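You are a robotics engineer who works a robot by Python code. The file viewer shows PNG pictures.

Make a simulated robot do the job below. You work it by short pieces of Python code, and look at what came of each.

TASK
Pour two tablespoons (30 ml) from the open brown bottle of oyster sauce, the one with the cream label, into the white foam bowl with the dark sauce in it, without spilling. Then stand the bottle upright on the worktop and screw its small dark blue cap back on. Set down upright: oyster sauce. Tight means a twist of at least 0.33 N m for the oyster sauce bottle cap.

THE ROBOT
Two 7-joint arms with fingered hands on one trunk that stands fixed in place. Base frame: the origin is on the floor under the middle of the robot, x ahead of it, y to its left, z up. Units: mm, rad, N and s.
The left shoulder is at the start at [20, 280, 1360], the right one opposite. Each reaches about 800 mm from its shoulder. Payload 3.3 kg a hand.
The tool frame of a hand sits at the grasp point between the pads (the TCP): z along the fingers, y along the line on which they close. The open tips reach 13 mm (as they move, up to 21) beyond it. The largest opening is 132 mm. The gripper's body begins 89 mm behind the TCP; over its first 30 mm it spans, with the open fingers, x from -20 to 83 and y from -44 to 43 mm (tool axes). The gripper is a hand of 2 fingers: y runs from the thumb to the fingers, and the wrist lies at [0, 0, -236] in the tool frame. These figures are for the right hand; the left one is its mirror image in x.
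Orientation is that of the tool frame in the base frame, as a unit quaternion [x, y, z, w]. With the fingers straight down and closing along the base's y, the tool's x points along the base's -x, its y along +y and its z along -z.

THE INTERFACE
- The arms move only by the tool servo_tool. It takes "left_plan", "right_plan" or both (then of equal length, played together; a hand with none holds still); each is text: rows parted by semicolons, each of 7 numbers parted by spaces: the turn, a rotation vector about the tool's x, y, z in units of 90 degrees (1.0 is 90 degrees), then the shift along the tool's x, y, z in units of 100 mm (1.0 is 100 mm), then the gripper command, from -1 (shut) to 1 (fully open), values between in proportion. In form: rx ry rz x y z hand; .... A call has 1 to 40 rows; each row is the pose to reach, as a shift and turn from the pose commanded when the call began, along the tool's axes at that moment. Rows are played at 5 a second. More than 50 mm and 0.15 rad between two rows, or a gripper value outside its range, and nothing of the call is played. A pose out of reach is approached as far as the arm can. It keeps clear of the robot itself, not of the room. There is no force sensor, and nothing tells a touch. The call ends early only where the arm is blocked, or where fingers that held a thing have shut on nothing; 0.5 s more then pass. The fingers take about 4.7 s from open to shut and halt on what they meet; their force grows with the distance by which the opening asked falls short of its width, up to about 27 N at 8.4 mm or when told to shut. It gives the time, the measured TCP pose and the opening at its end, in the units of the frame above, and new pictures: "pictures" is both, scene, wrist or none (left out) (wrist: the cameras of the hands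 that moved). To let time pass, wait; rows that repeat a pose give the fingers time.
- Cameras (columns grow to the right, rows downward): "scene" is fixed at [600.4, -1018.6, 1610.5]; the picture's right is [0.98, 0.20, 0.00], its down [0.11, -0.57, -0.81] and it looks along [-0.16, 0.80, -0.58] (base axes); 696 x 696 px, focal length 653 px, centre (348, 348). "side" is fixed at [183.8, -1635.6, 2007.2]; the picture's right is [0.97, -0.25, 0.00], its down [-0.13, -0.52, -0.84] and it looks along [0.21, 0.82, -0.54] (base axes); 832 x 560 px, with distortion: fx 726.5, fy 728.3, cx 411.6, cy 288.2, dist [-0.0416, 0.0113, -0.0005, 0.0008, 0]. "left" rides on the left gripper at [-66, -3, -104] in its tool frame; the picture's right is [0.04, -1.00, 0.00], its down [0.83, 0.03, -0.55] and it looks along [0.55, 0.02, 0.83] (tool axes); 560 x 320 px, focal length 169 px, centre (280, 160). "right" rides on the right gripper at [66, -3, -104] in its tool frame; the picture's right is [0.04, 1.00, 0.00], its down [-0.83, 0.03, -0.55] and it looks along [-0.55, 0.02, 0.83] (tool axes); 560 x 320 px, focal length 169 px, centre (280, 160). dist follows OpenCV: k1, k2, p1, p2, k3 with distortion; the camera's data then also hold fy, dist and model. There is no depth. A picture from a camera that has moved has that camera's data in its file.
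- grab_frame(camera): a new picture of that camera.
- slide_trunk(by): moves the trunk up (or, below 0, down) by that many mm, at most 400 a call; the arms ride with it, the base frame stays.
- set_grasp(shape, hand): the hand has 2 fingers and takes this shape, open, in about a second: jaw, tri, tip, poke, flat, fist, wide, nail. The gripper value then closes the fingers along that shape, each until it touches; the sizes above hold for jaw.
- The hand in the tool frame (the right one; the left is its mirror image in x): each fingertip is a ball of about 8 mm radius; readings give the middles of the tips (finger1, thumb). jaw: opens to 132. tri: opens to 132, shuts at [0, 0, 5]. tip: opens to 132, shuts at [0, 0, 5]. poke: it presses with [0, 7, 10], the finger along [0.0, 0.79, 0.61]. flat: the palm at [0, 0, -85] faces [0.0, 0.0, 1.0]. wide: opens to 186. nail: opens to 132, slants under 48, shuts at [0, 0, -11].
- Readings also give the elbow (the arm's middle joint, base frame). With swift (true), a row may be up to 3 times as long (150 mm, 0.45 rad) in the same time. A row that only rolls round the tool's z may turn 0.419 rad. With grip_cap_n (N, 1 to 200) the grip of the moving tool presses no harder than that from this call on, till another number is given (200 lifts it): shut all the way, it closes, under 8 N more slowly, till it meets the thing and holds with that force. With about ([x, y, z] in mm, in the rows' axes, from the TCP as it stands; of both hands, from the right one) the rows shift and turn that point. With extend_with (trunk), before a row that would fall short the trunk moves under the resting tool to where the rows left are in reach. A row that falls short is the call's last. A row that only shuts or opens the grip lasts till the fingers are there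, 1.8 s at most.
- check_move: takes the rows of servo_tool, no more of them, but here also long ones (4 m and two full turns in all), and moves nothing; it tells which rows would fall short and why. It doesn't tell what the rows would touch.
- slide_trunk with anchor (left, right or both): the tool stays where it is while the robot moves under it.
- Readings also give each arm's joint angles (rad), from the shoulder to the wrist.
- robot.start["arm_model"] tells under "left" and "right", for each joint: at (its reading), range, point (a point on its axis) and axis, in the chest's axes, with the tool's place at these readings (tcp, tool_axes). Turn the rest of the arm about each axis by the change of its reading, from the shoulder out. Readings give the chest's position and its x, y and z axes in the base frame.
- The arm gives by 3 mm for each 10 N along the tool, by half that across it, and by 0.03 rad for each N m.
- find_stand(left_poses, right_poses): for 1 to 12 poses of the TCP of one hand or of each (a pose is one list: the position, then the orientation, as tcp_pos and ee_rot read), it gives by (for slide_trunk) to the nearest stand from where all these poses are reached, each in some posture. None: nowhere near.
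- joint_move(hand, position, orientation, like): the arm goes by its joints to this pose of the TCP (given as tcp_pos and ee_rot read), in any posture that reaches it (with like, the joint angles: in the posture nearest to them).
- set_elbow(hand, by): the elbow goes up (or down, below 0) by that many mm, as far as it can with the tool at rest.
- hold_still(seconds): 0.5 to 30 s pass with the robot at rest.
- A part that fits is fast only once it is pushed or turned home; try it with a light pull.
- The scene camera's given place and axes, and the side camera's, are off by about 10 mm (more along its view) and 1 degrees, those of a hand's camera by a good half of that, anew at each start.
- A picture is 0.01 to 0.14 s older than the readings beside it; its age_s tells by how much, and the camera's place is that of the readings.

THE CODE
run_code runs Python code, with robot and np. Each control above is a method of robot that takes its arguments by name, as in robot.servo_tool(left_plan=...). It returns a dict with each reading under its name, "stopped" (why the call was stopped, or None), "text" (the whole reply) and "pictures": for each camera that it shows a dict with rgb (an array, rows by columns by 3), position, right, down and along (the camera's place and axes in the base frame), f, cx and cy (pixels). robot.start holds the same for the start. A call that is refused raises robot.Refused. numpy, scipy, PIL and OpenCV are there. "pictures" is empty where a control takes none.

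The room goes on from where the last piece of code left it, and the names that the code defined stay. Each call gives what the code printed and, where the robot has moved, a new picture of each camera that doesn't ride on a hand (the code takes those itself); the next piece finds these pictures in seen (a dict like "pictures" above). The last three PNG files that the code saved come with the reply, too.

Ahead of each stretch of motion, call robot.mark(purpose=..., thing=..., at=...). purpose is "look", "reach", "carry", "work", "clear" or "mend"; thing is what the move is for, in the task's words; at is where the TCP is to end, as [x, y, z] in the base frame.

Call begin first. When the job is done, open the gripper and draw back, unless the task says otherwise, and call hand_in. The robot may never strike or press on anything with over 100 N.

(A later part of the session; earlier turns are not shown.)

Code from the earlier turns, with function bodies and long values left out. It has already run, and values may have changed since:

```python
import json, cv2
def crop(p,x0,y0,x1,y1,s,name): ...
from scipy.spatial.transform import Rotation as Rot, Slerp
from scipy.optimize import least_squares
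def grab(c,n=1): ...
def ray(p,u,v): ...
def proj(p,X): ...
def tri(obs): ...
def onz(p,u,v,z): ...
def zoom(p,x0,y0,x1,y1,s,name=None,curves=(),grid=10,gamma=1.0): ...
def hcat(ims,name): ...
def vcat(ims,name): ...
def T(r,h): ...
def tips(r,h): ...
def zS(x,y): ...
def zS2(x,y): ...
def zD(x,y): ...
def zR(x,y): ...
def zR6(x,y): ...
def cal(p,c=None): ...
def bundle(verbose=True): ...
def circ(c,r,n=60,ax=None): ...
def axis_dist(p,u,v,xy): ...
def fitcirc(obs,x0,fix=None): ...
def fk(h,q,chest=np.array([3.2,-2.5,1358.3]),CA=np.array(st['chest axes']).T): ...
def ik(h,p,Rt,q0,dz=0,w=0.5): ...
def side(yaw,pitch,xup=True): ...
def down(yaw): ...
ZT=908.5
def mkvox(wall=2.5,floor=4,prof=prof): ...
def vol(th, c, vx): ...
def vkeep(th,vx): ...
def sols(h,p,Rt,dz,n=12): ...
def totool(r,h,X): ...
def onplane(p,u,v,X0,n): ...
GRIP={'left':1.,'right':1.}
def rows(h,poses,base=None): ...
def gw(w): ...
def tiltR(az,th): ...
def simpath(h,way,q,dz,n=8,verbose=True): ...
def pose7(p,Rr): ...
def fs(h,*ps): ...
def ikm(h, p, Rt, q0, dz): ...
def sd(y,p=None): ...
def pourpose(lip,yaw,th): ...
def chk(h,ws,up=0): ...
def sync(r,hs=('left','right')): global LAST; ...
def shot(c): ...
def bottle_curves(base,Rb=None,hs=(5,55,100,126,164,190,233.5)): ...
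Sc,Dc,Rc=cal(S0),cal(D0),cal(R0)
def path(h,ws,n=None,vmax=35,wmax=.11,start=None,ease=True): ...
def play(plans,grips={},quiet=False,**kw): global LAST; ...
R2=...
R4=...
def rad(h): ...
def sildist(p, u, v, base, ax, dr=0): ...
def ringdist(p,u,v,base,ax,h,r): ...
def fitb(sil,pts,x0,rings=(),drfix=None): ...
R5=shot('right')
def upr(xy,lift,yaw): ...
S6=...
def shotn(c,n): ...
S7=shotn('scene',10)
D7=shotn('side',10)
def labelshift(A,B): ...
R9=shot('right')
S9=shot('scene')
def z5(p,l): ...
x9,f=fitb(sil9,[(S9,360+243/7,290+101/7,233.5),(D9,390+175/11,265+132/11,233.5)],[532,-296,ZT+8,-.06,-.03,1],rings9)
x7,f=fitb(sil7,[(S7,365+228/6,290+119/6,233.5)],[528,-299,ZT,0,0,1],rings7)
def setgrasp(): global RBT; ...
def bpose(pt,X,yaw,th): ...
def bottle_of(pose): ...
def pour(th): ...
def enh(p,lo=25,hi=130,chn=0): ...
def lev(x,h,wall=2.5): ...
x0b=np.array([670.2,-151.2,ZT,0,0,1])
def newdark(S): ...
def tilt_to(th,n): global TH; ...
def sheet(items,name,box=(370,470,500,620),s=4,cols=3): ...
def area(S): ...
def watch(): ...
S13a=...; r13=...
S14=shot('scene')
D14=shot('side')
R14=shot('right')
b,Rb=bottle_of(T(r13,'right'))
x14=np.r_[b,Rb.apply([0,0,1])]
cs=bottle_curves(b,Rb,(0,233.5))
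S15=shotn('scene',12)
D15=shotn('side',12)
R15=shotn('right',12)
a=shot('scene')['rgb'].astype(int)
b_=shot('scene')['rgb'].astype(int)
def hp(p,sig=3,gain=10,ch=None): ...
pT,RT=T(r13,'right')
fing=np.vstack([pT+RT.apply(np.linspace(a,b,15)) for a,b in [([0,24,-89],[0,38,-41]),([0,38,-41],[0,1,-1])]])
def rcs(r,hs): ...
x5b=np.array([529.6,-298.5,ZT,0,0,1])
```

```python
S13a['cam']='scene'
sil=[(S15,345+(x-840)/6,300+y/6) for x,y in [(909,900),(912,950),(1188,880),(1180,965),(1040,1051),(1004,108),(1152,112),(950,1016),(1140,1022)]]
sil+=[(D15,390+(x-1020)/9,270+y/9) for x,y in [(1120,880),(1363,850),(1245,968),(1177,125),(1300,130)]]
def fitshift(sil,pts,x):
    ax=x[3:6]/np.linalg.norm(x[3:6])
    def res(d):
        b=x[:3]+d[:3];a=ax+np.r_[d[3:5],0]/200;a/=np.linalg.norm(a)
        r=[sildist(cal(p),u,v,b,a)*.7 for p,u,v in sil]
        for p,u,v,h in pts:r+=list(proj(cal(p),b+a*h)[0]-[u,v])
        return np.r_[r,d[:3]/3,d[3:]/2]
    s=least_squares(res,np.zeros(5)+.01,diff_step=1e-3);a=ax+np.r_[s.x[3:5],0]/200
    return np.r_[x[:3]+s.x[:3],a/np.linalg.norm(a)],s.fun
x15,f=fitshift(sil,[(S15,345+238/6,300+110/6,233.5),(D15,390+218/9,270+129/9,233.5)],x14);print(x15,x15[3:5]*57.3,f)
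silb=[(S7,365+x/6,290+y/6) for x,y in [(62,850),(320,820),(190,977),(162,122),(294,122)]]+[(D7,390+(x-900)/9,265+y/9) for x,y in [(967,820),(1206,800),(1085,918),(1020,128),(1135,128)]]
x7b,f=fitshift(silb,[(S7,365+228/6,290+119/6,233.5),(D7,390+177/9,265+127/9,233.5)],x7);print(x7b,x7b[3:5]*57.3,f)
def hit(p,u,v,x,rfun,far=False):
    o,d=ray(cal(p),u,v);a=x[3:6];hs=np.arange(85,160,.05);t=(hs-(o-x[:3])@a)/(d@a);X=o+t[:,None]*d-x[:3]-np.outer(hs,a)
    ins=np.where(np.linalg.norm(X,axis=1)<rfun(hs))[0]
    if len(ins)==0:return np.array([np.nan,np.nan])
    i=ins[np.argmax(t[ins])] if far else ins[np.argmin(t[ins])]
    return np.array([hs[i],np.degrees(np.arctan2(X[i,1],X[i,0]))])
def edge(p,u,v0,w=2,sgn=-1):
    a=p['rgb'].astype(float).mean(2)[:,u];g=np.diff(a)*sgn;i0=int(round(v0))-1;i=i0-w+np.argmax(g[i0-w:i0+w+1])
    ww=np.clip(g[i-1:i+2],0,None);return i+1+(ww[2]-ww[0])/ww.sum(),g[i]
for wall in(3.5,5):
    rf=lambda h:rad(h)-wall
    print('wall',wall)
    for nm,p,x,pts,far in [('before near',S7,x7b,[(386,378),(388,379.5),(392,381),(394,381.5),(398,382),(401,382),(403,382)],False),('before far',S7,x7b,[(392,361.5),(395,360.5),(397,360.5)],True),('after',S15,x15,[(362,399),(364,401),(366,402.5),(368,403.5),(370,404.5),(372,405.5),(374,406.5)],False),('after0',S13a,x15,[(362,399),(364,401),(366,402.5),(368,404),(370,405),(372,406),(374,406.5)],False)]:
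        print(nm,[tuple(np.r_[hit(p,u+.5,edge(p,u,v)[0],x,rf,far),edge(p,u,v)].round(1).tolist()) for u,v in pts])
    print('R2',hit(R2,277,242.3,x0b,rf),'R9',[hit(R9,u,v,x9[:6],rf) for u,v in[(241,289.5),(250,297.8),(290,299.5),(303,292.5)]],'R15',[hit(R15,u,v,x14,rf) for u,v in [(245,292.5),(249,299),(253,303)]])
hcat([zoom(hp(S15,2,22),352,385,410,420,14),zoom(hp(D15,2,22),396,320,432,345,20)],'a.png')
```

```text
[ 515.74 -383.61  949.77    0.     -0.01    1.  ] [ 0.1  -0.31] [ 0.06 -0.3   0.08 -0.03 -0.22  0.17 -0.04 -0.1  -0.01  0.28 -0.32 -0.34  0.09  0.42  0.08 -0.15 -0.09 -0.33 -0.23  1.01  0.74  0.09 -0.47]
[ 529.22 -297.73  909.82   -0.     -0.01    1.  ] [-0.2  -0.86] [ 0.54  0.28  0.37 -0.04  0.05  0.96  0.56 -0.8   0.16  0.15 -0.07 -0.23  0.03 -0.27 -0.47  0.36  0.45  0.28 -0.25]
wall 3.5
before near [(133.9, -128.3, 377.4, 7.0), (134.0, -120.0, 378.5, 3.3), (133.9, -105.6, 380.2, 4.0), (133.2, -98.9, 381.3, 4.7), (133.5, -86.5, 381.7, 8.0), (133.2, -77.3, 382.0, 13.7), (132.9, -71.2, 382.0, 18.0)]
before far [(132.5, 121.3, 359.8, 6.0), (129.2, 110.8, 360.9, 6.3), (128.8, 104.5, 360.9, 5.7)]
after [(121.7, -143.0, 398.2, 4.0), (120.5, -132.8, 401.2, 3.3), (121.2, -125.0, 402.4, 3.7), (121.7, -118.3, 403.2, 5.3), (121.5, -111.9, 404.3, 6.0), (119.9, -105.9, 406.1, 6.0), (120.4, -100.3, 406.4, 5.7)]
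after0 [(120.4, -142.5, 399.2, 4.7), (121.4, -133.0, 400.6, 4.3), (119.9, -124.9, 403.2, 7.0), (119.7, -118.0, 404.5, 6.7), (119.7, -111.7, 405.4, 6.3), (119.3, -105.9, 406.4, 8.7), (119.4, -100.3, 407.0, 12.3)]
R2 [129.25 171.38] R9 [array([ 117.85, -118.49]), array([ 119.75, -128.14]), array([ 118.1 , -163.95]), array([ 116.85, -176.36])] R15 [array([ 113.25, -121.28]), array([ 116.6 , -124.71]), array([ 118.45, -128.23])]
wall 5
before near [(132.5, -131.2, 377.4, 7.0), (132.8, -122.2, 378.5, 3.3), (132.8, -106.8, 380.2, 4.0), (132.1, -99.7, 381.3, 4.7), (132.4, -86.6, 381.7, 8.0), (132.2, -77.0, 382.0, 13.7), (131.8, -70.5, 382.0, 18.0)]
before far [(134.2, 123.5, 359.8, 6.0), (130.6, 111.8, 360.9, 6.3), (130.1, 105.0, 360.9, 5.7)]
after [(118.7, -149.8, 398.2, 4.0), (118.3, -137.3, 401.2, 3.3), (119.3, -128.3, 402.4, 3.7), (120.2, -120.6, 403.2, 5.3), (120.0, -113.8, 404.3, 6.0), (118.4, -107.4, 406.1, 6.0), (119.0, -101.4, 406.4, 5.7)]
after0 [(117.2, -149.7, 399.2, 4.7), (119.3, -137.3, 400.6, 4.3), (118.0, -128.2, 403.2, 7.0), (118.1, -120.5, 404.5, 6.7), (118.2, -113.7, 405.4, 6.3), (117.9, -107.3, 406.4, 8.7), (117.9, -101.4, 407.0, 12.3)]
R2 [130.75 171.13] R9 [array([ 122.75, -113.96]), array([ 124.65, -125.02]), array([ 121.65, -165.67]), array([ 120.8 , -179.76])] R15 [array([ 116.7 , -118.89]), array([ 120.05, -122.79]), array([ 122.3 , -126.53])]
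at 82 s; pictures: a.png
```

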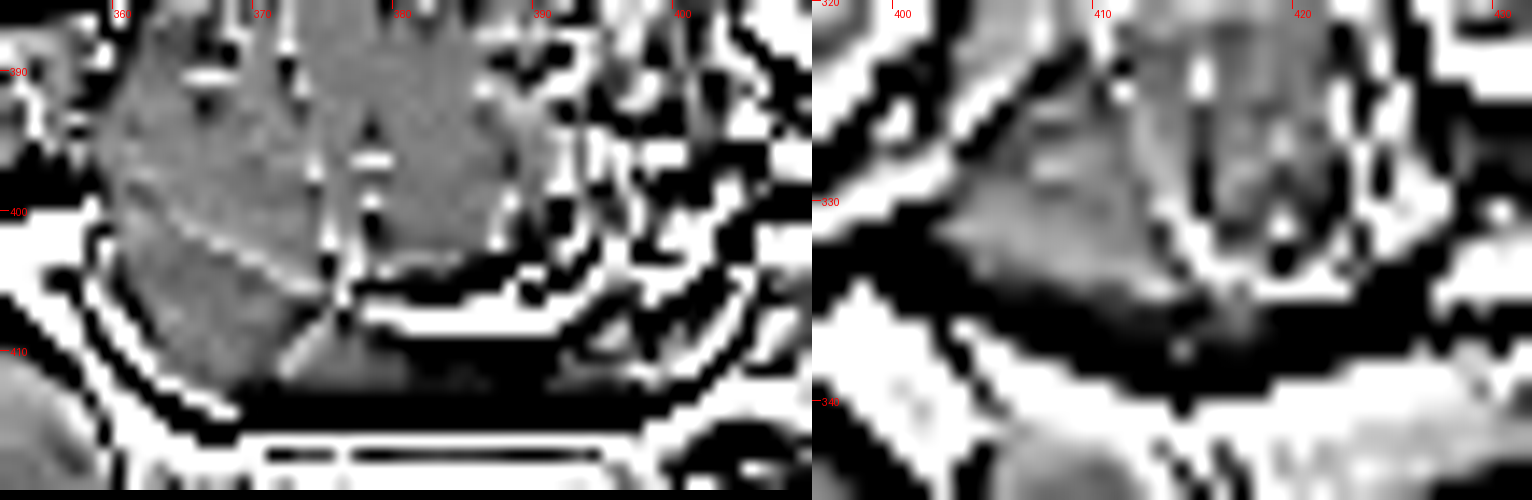

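```python
r16=robot.hold_still(seconds=6)
S16=shotn('scene',10);D16=shotn('side',10);R16=shotn('right',6)
rf=lambda h:np.interp(h,[0,116,188,234],[27.3,27.3,11,11])
for nm,p,x,pts,far in [('before near',S7,x7b,[(386,378),(388,379.5),(392,381),(394,381.5),(398,382),(401,382),(403,382)],False),('before far',S7,x7b,[(394,361.5),(395,360.5),(397,360.5)],True)]+[(n,p,x15,[(364,401),(366,402.5),(368,403.5),(370,404.5),(372,405.5),(374,406)],False) for n,p in(('after',S15),('later',S16))]:
    print(nm,np.array([hit(p,u+.5,edge(p,u,v)[0],x,rf,far)[0] for u,v in pts]))
print(area(S15),area(S16))
vcat([hcat([zoom(hp(S15,2,16),352,365,410,420,10),zoom(hp(S16,2,16),352,365,410,420,10),zoom(hp(D16,2,16),396,312,432,345,15)],None),hcat([zoom(S15,352,305,410,420,6,gamma=.55),zoom(S16,352,305,410,420,6,gamma=.55),zoom(hp(R16,3,14),215,265,335,318,7)],None)],'a.png')
hcat([zoom(S16,370,500,480,615,7,gamma=.55),zoom(D16,430,375,505,432,11,gamma=.55)],'b.png')
zoom(hp(R2,3,14),225,0,345,50,10,'c.png')
```

```text
before near [132.05 132.35 132.4  131.75 132.1  131.8  131.5 ]
before far [131.55 131.   130.55]
after [119.4  120.1  120.7  120.5  119.2  119.65]
later [119.5  120.2  120.75 120.6  119.6  119.65]
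3082 3081
at 88 s; pictures: scene, side, a.png, b.png, c.png
```

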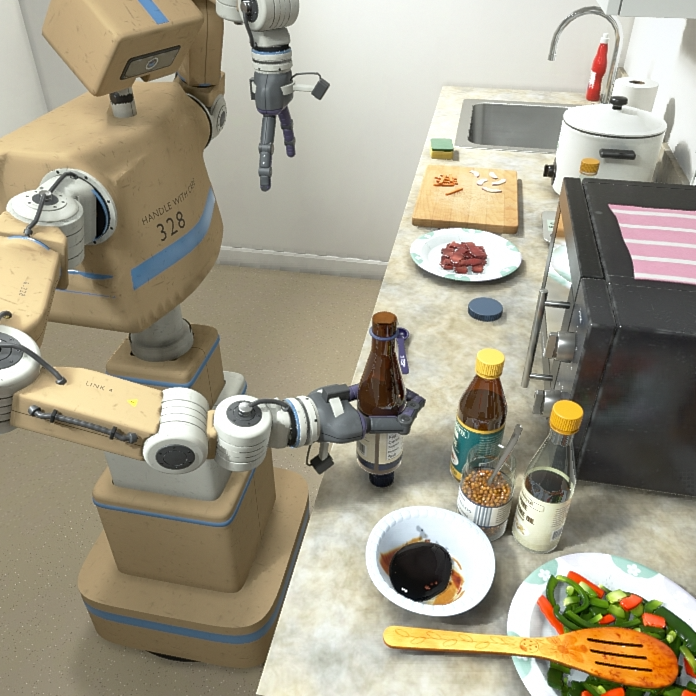

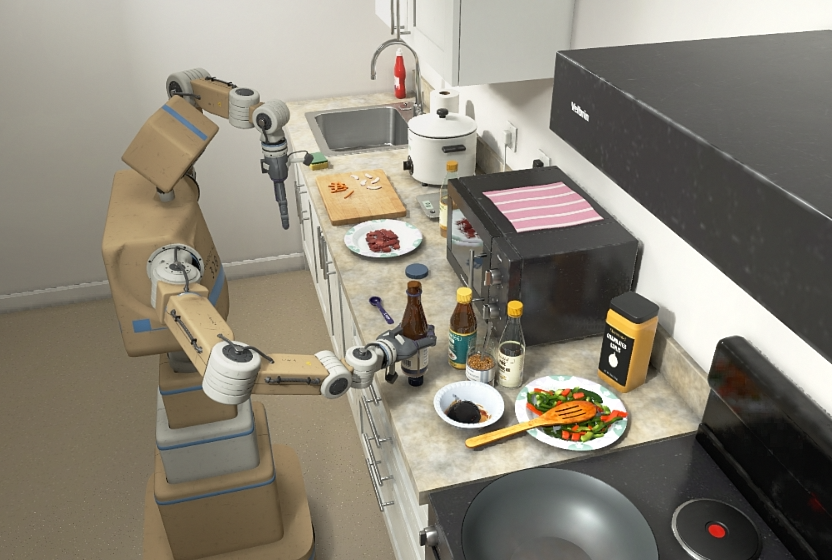

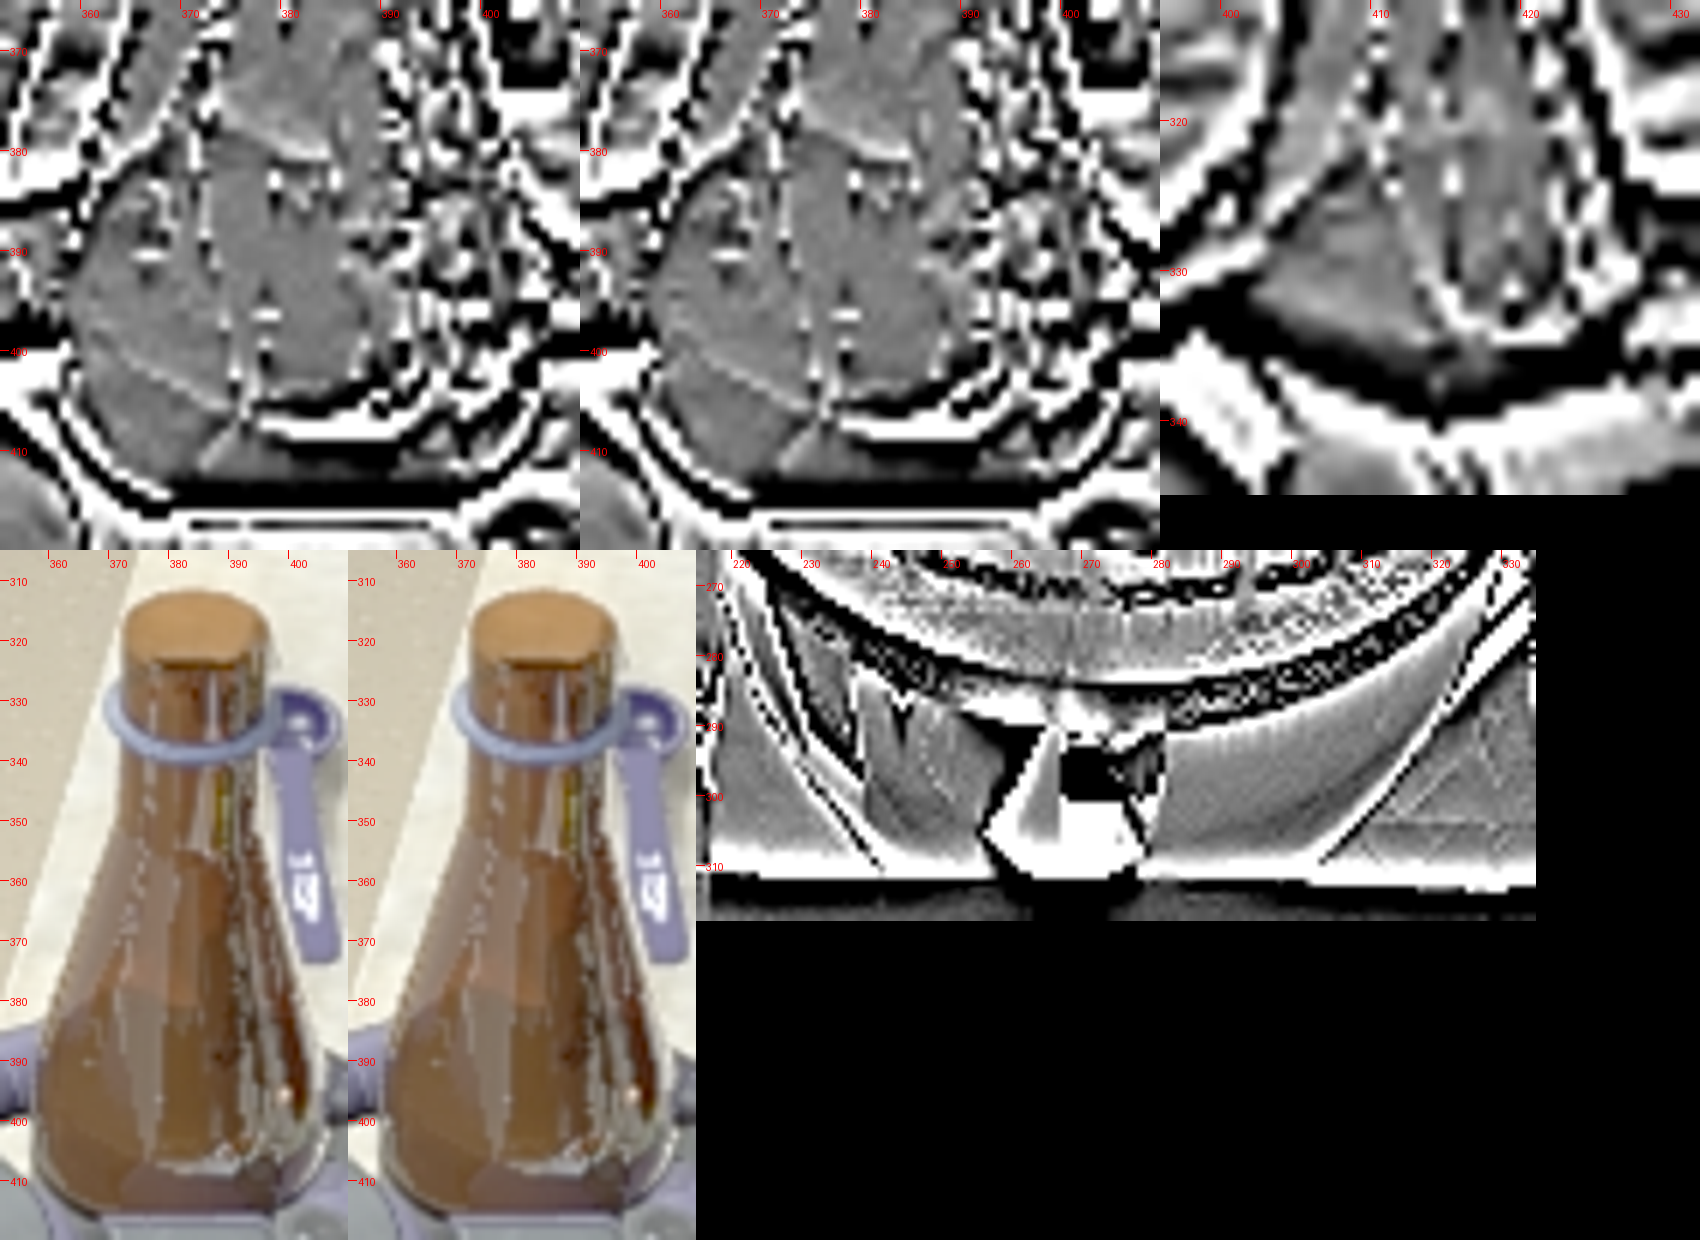

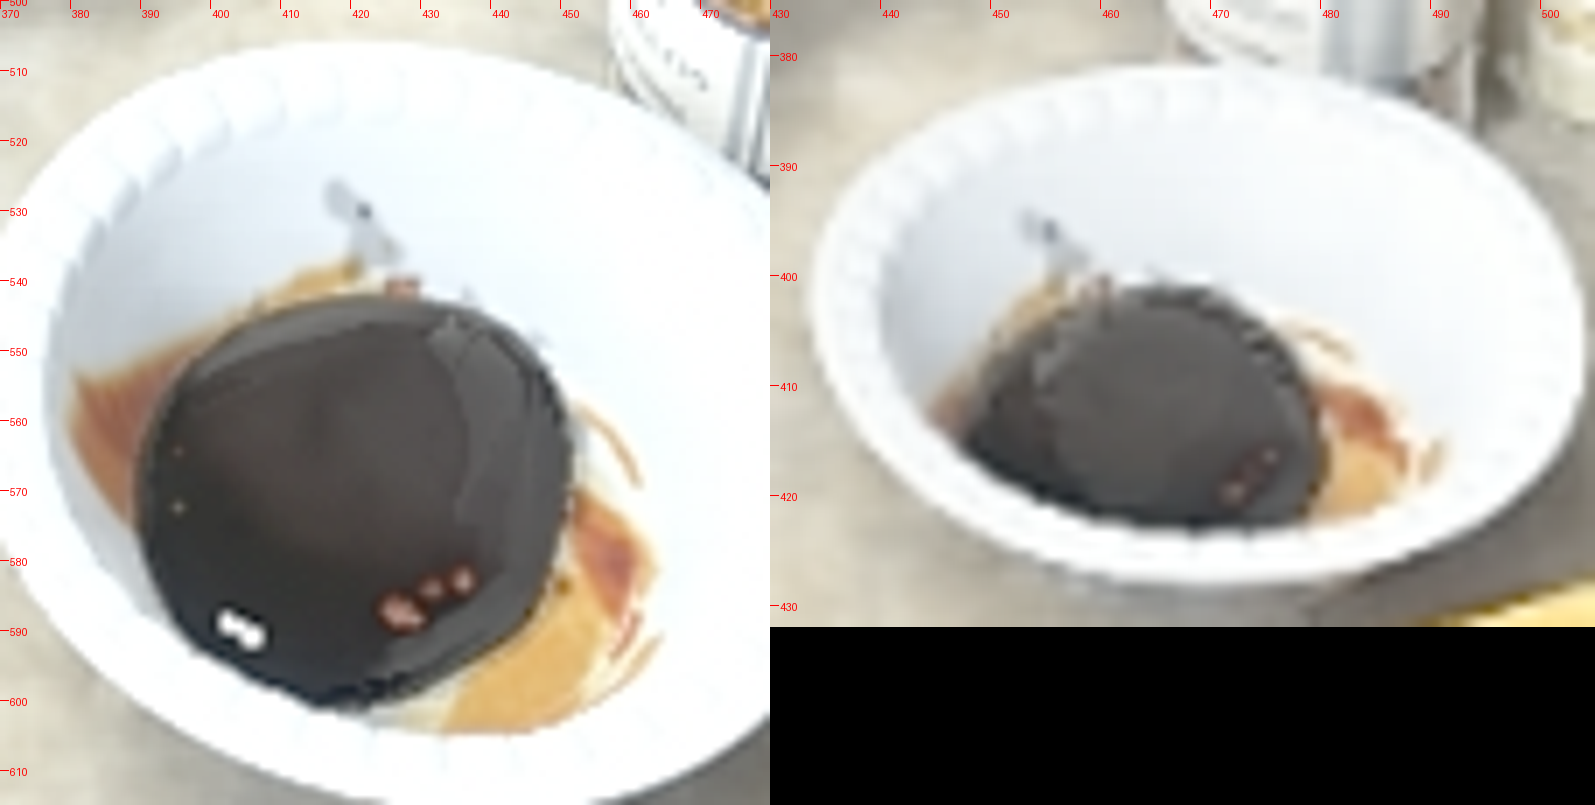

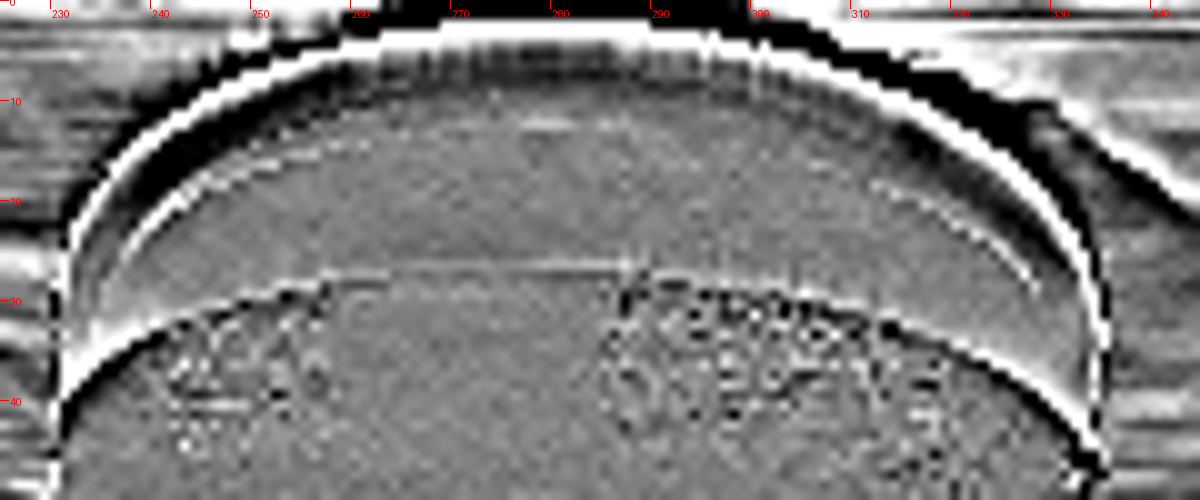

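```python
def q(h,ws,up=0):
    r=robot.check_move(**{h+'_plan':rows(h,[(np.array(w[0])+[0,0,up],w[1],GRIP[h]) for w in ws])});return r['text'].split('\n')[0][:170]
def lhold(xy,yaw=-50,pt=8,back=0,h=104):
    Rt=side(yaw,pt,True);return np.array([*xy,ZT+h])+Rt.apply([0,0,47-back]),Rt
for xy in[(485,-190),(492,-195)]:
    for dz in(-70,-100,-130):
        up=-160-dz
        print(xy,dz)
        for yaw in(-42,-55):print('  L',yaw,q('left',[lhold(xy,yaw,back=110,h=125),lhold(xy,yaw)],up))
        print('  R',q('right',[([450,-310,1000-up],side(30,55,False)*Rot.from_euler('z',-70,degrees=True)),([505,-375,975-up],down(180)),([470,-300,1160],down(180)),([*xy,1140],down(180)),([*xy,1160],down(180)),([*xy,1175],down(180))],up))
```

```text
(485, -190) -70
  L -42 left hand would fall short: row 2 (row 2: the arm would meet the robot's body; short by 15.0 mm and 0.0 rad; the last pose is in reach with the trunk moved by -50.0 mm; w
  L -55 every row is in reach
  R every row is in reach
(485, -190) -100
  L -42 every row is in reach
  L -55 every row is in reach
  R every row is in reach
(485, -190) -130
  L -42 every row is in reach
  L -55 every row is in reach
  R right hand would fall short: row 5, 6 (row 5: joint 3 at its end (1 is at the shoulder); short by 21.0 mm and 0.0 rad; the last pose is in reach with the trunk moved by 5
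(492, -195) -70
  L -42 left hand would fall short: row 2 (row 2: the arm would meet the robot's body; short by 22.0 mm and 0.0 rad; the last pose is in reach with the trunk moved by -50.0 mm; w
  L -55 left hand would fall short: row 2 (row 2: the arm would meet the robot's body; short by 6.0 mm and 0.0 rad; the last pose is in reach with the trunk moved by -50.0 mm; wi
  R every row is in reach
(492, -195) -100
  L -42 left hand would fall short: row 2 (row 2: the arm would meet the robot's body; short by 10.0 mm and 0.0 rad; the last pose is in reach with the trunk moved by -50.0 mm; w
  L -55 every row is in reach
  R right hand would fall short: row 5, 6 (row 5: joint 3 at its end (1 is at the shoulder); short by 4.0 mm and 0.0 rad; the last pose is in reach with the trunk moved by 50
(492, -195) -130
  L -42 every row is in reach
  L -55 every row is in reach
  R right hand would fall short: row 4, 5, 6 (row 4: joint 3 at its end (1 is at the shoulder); short by 36.0 mm and 0.0 rad; the last pose is in reach with the trunk moved b
at 88 s; pictures: scene, side
```

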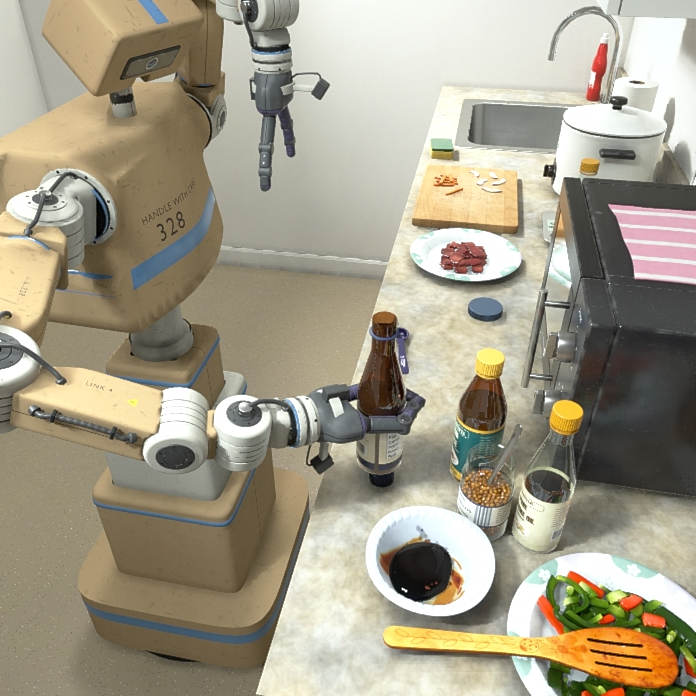

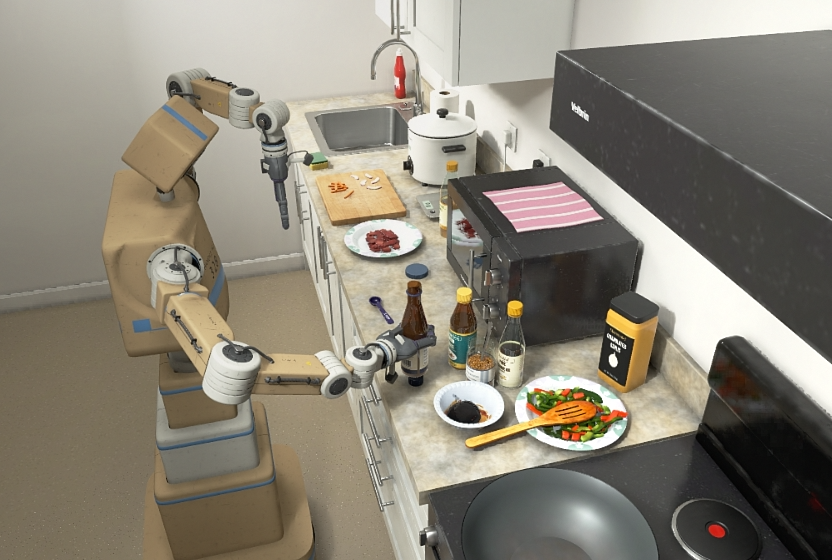

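```python
BS=np.array([487,-190.])
SET=bpose([0,0,0],[*BS,908.7],45,0)
ps=path('right',[bpose([0,0,0],[494,-250,942],43,0),bpose([0,0,0],[*(BS+[0,-2]),918],45,0)],n=13)
ps+=[bpose([0,0,0],[*BS,z],45,0) for z in(914,911,909.5,908.7)]
c=chk('right',ps)
if 'every row' in c['text']:
    robot.mark(purpose='carry',thing='oyster sauce bottle',at=list(map(float,SET[0])))
    r17=play({'right':ps},pictures='both');R17=r17['pictures']['right'];S17=r17['pictures']['scene'];print(labelshift(R15,R17),bottle_of(T(r17,'right'))[0])
    if not r17['stopped'] and np.abs(labelshift(R15,R17)[:2]).max()<12:
        robot.mark(purpose='clear',thing='oyster sauce bottle',at=list(map(float,SET[0])))
        r18=play({'right':[SET]*2},{'right':gw(92)})
        S18=shotn('scene',10);D18=shotn('side',10);R18=shotn('right',6);print(labelshift(R15,R18))
        hcat([zoom(S17,330,255,410,410,6,gamma=.6),zoom(S18,330,255,410,410,6,gamma=.6),zoom(D18,355,250,410,355,9,gamma=.6)],'a.png')
        hcat([zoom(hp(S18,2,16),340,305,395,360,11),zoom(hp(D18,2,16),365,285,402,320,17)],'b.png')
```

```text
every row is in reach
right fingertips at the last pose, as now bent (base frame): [[521.0, -154.0, 1001.0], [530.0, -159.0, 1000.0]]
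t 92.1 right [ 521.2 -154.  1001.7] err [0.37 0.24 0.94] deg [-0.02  0.24 -0.14] w 10.1 [[0.5, 1.0, -1.0], [0.0, -9.4, 2.3]] [ 1.26  1.   -1.78  1.93  0.28 -0.14 -0.32]
[ 0.06  0.38  0.99  0.02 -0.03  0.97] [ 486.91 -189.7   909.79]
t 93.9 right [ 521.8 -153.8 1001. ] err [0.97 0.44 0.24] deg [ 0.03 -0.1  -0.2 ] w 89.0 [[-0.8, 53.3, 4.8], [0.6, -54.0, 4.9]] [ 1.25  1.   -1.77  1.92  0.29 -0.13 -0.33]
[ 1.83 -5.26  0.95  1.92 -3.01  0.91]
at 98 s; pictures: scene, side, a.png, b.png
```

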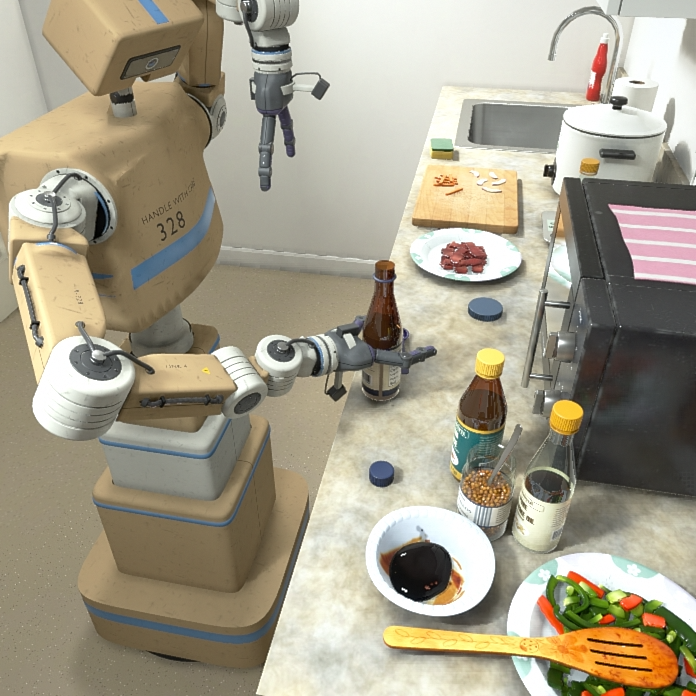

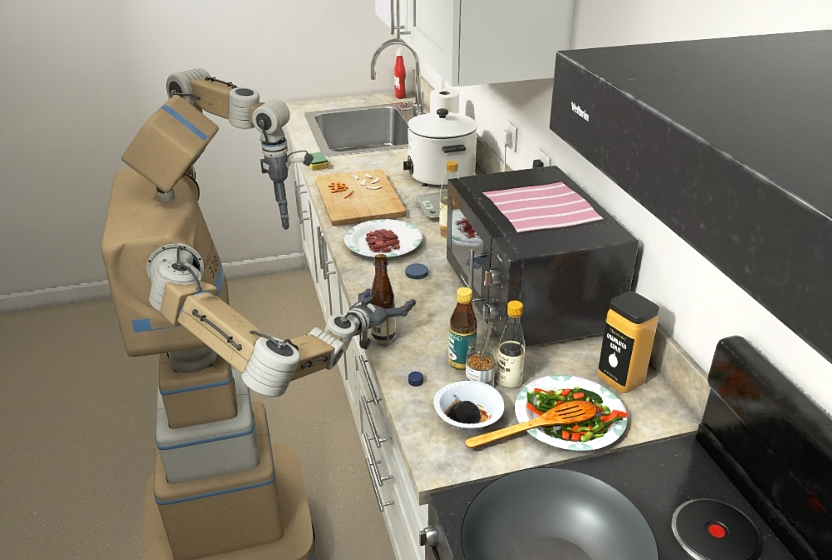

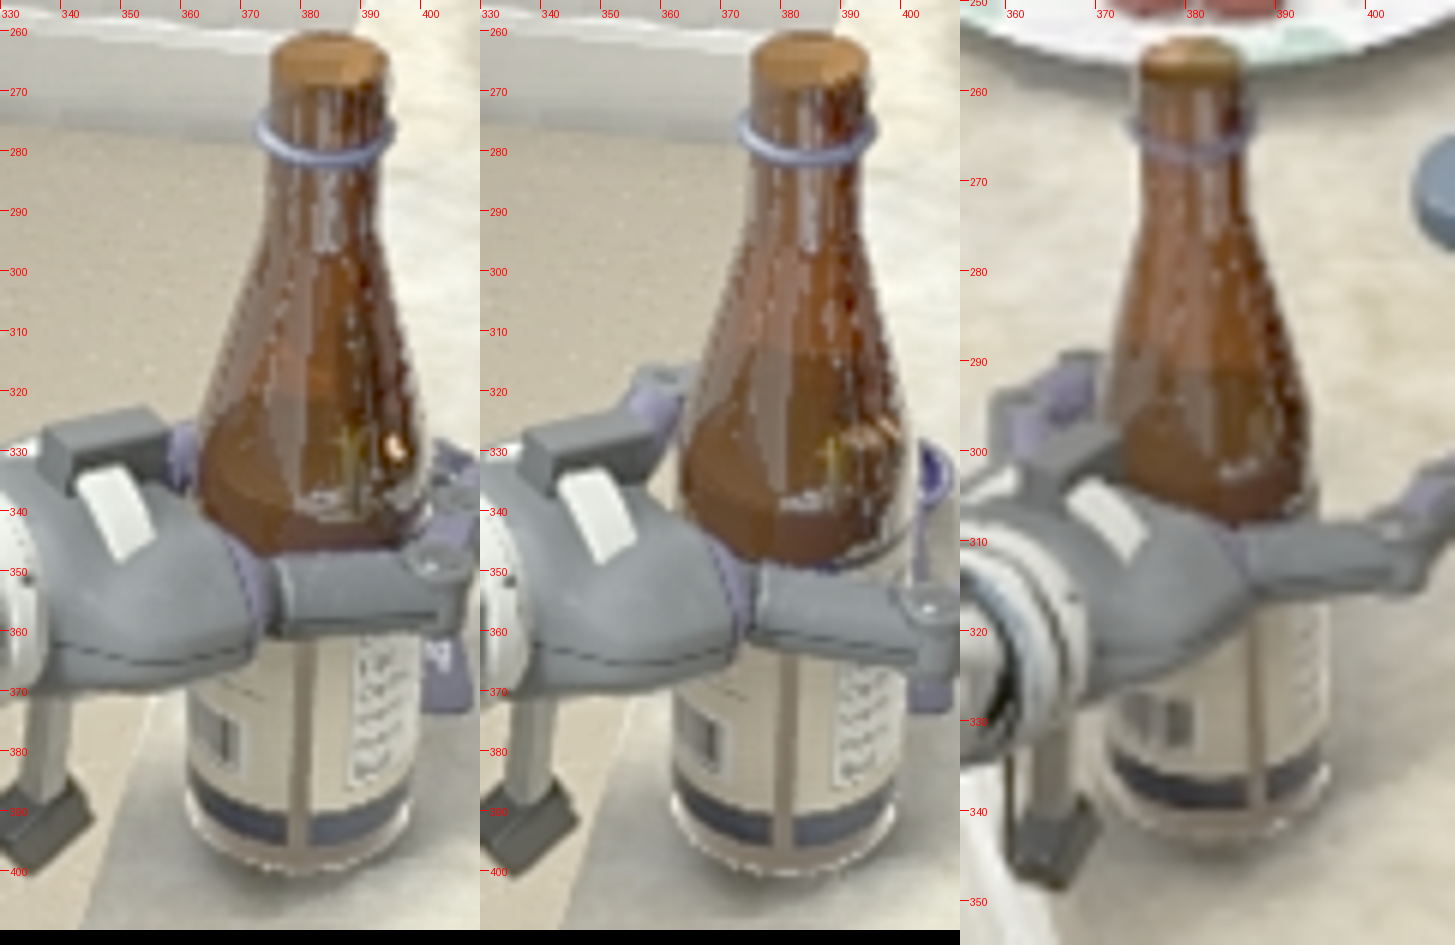

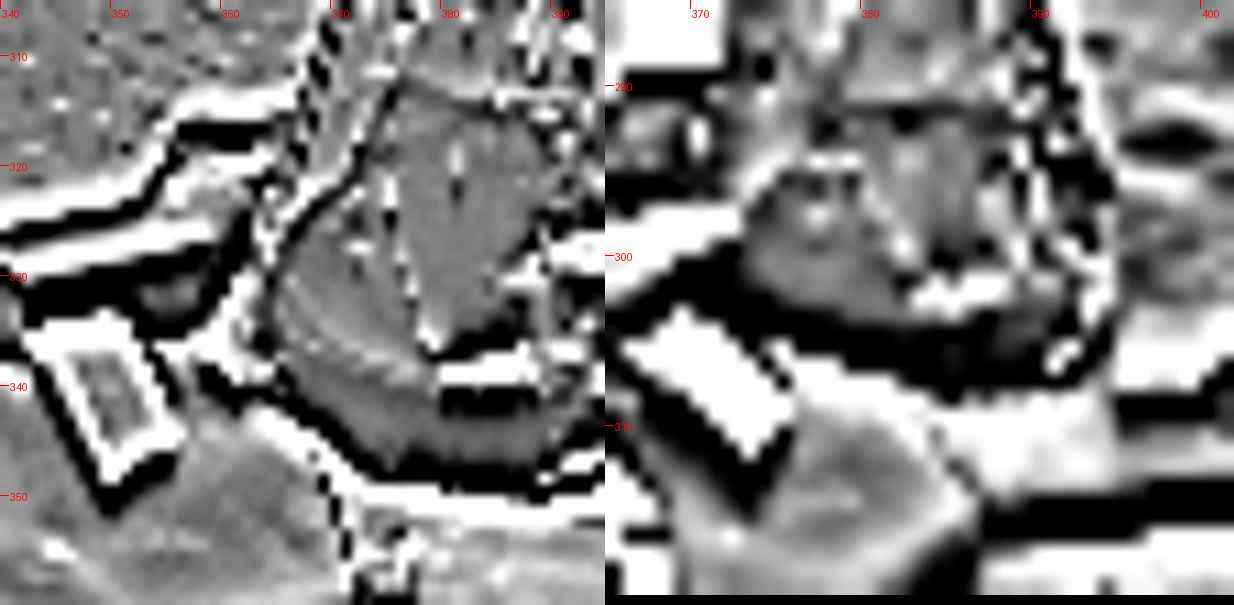

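```python
BK=(SET[0]+SET[1].apply([0,0,-100])+[0,0,8],side(45,14,False))
ps=path('right',[BK],n=8)
c=chk('right',ps)
if 'every row' in c['text']:
    robot.mark(purpose='clear',thing='oyster sauce bottle',at=list(map(float,BK[0])))
    r19=play({'right':ps})
    S19=shotn('scene',10);D19=shotn('side',10);R19=shotn('right',6)
    hcat([zoom(S19,345,255,415,410,7,gamma=.6),zoom(D19,362,250,408,352,10,gamma=.6),zoom(R19,225,0,345,320,3.4,gamma=.6)],'a.png')
    hcat([zoom(hp(S19,2,16),355,305,410,360,11),zoom(hp(D19,2,16),365,285,402,320,17)],'b.png')
    hcat([zoom(R19,235,150,325,260,8,gamma=.6),zoom(hp(R19,2,16),235,150,325,260,8)],'c.png')
```

```text
every row is in reach
right fingertips at the last pose, as now bent (base frame): [[418.0, -183.0, 1023.0], [494.0, -259.0, 1023.0]]
t 100.0 right [ 451.8 -223.5 1025.3] err [0.78 0.55 0.65] deg [ 0.33 -0.13  0.15] w 89.4 [[-0.1, 54.2, 4.9], [-0.2, -55.2, 4.4]] [ 1.32  1.38 -1.76  2.2   0.12 -0.06 -0.3 ]
at 100 s; pictures: scene, side, a.png, b.png, c.png
```

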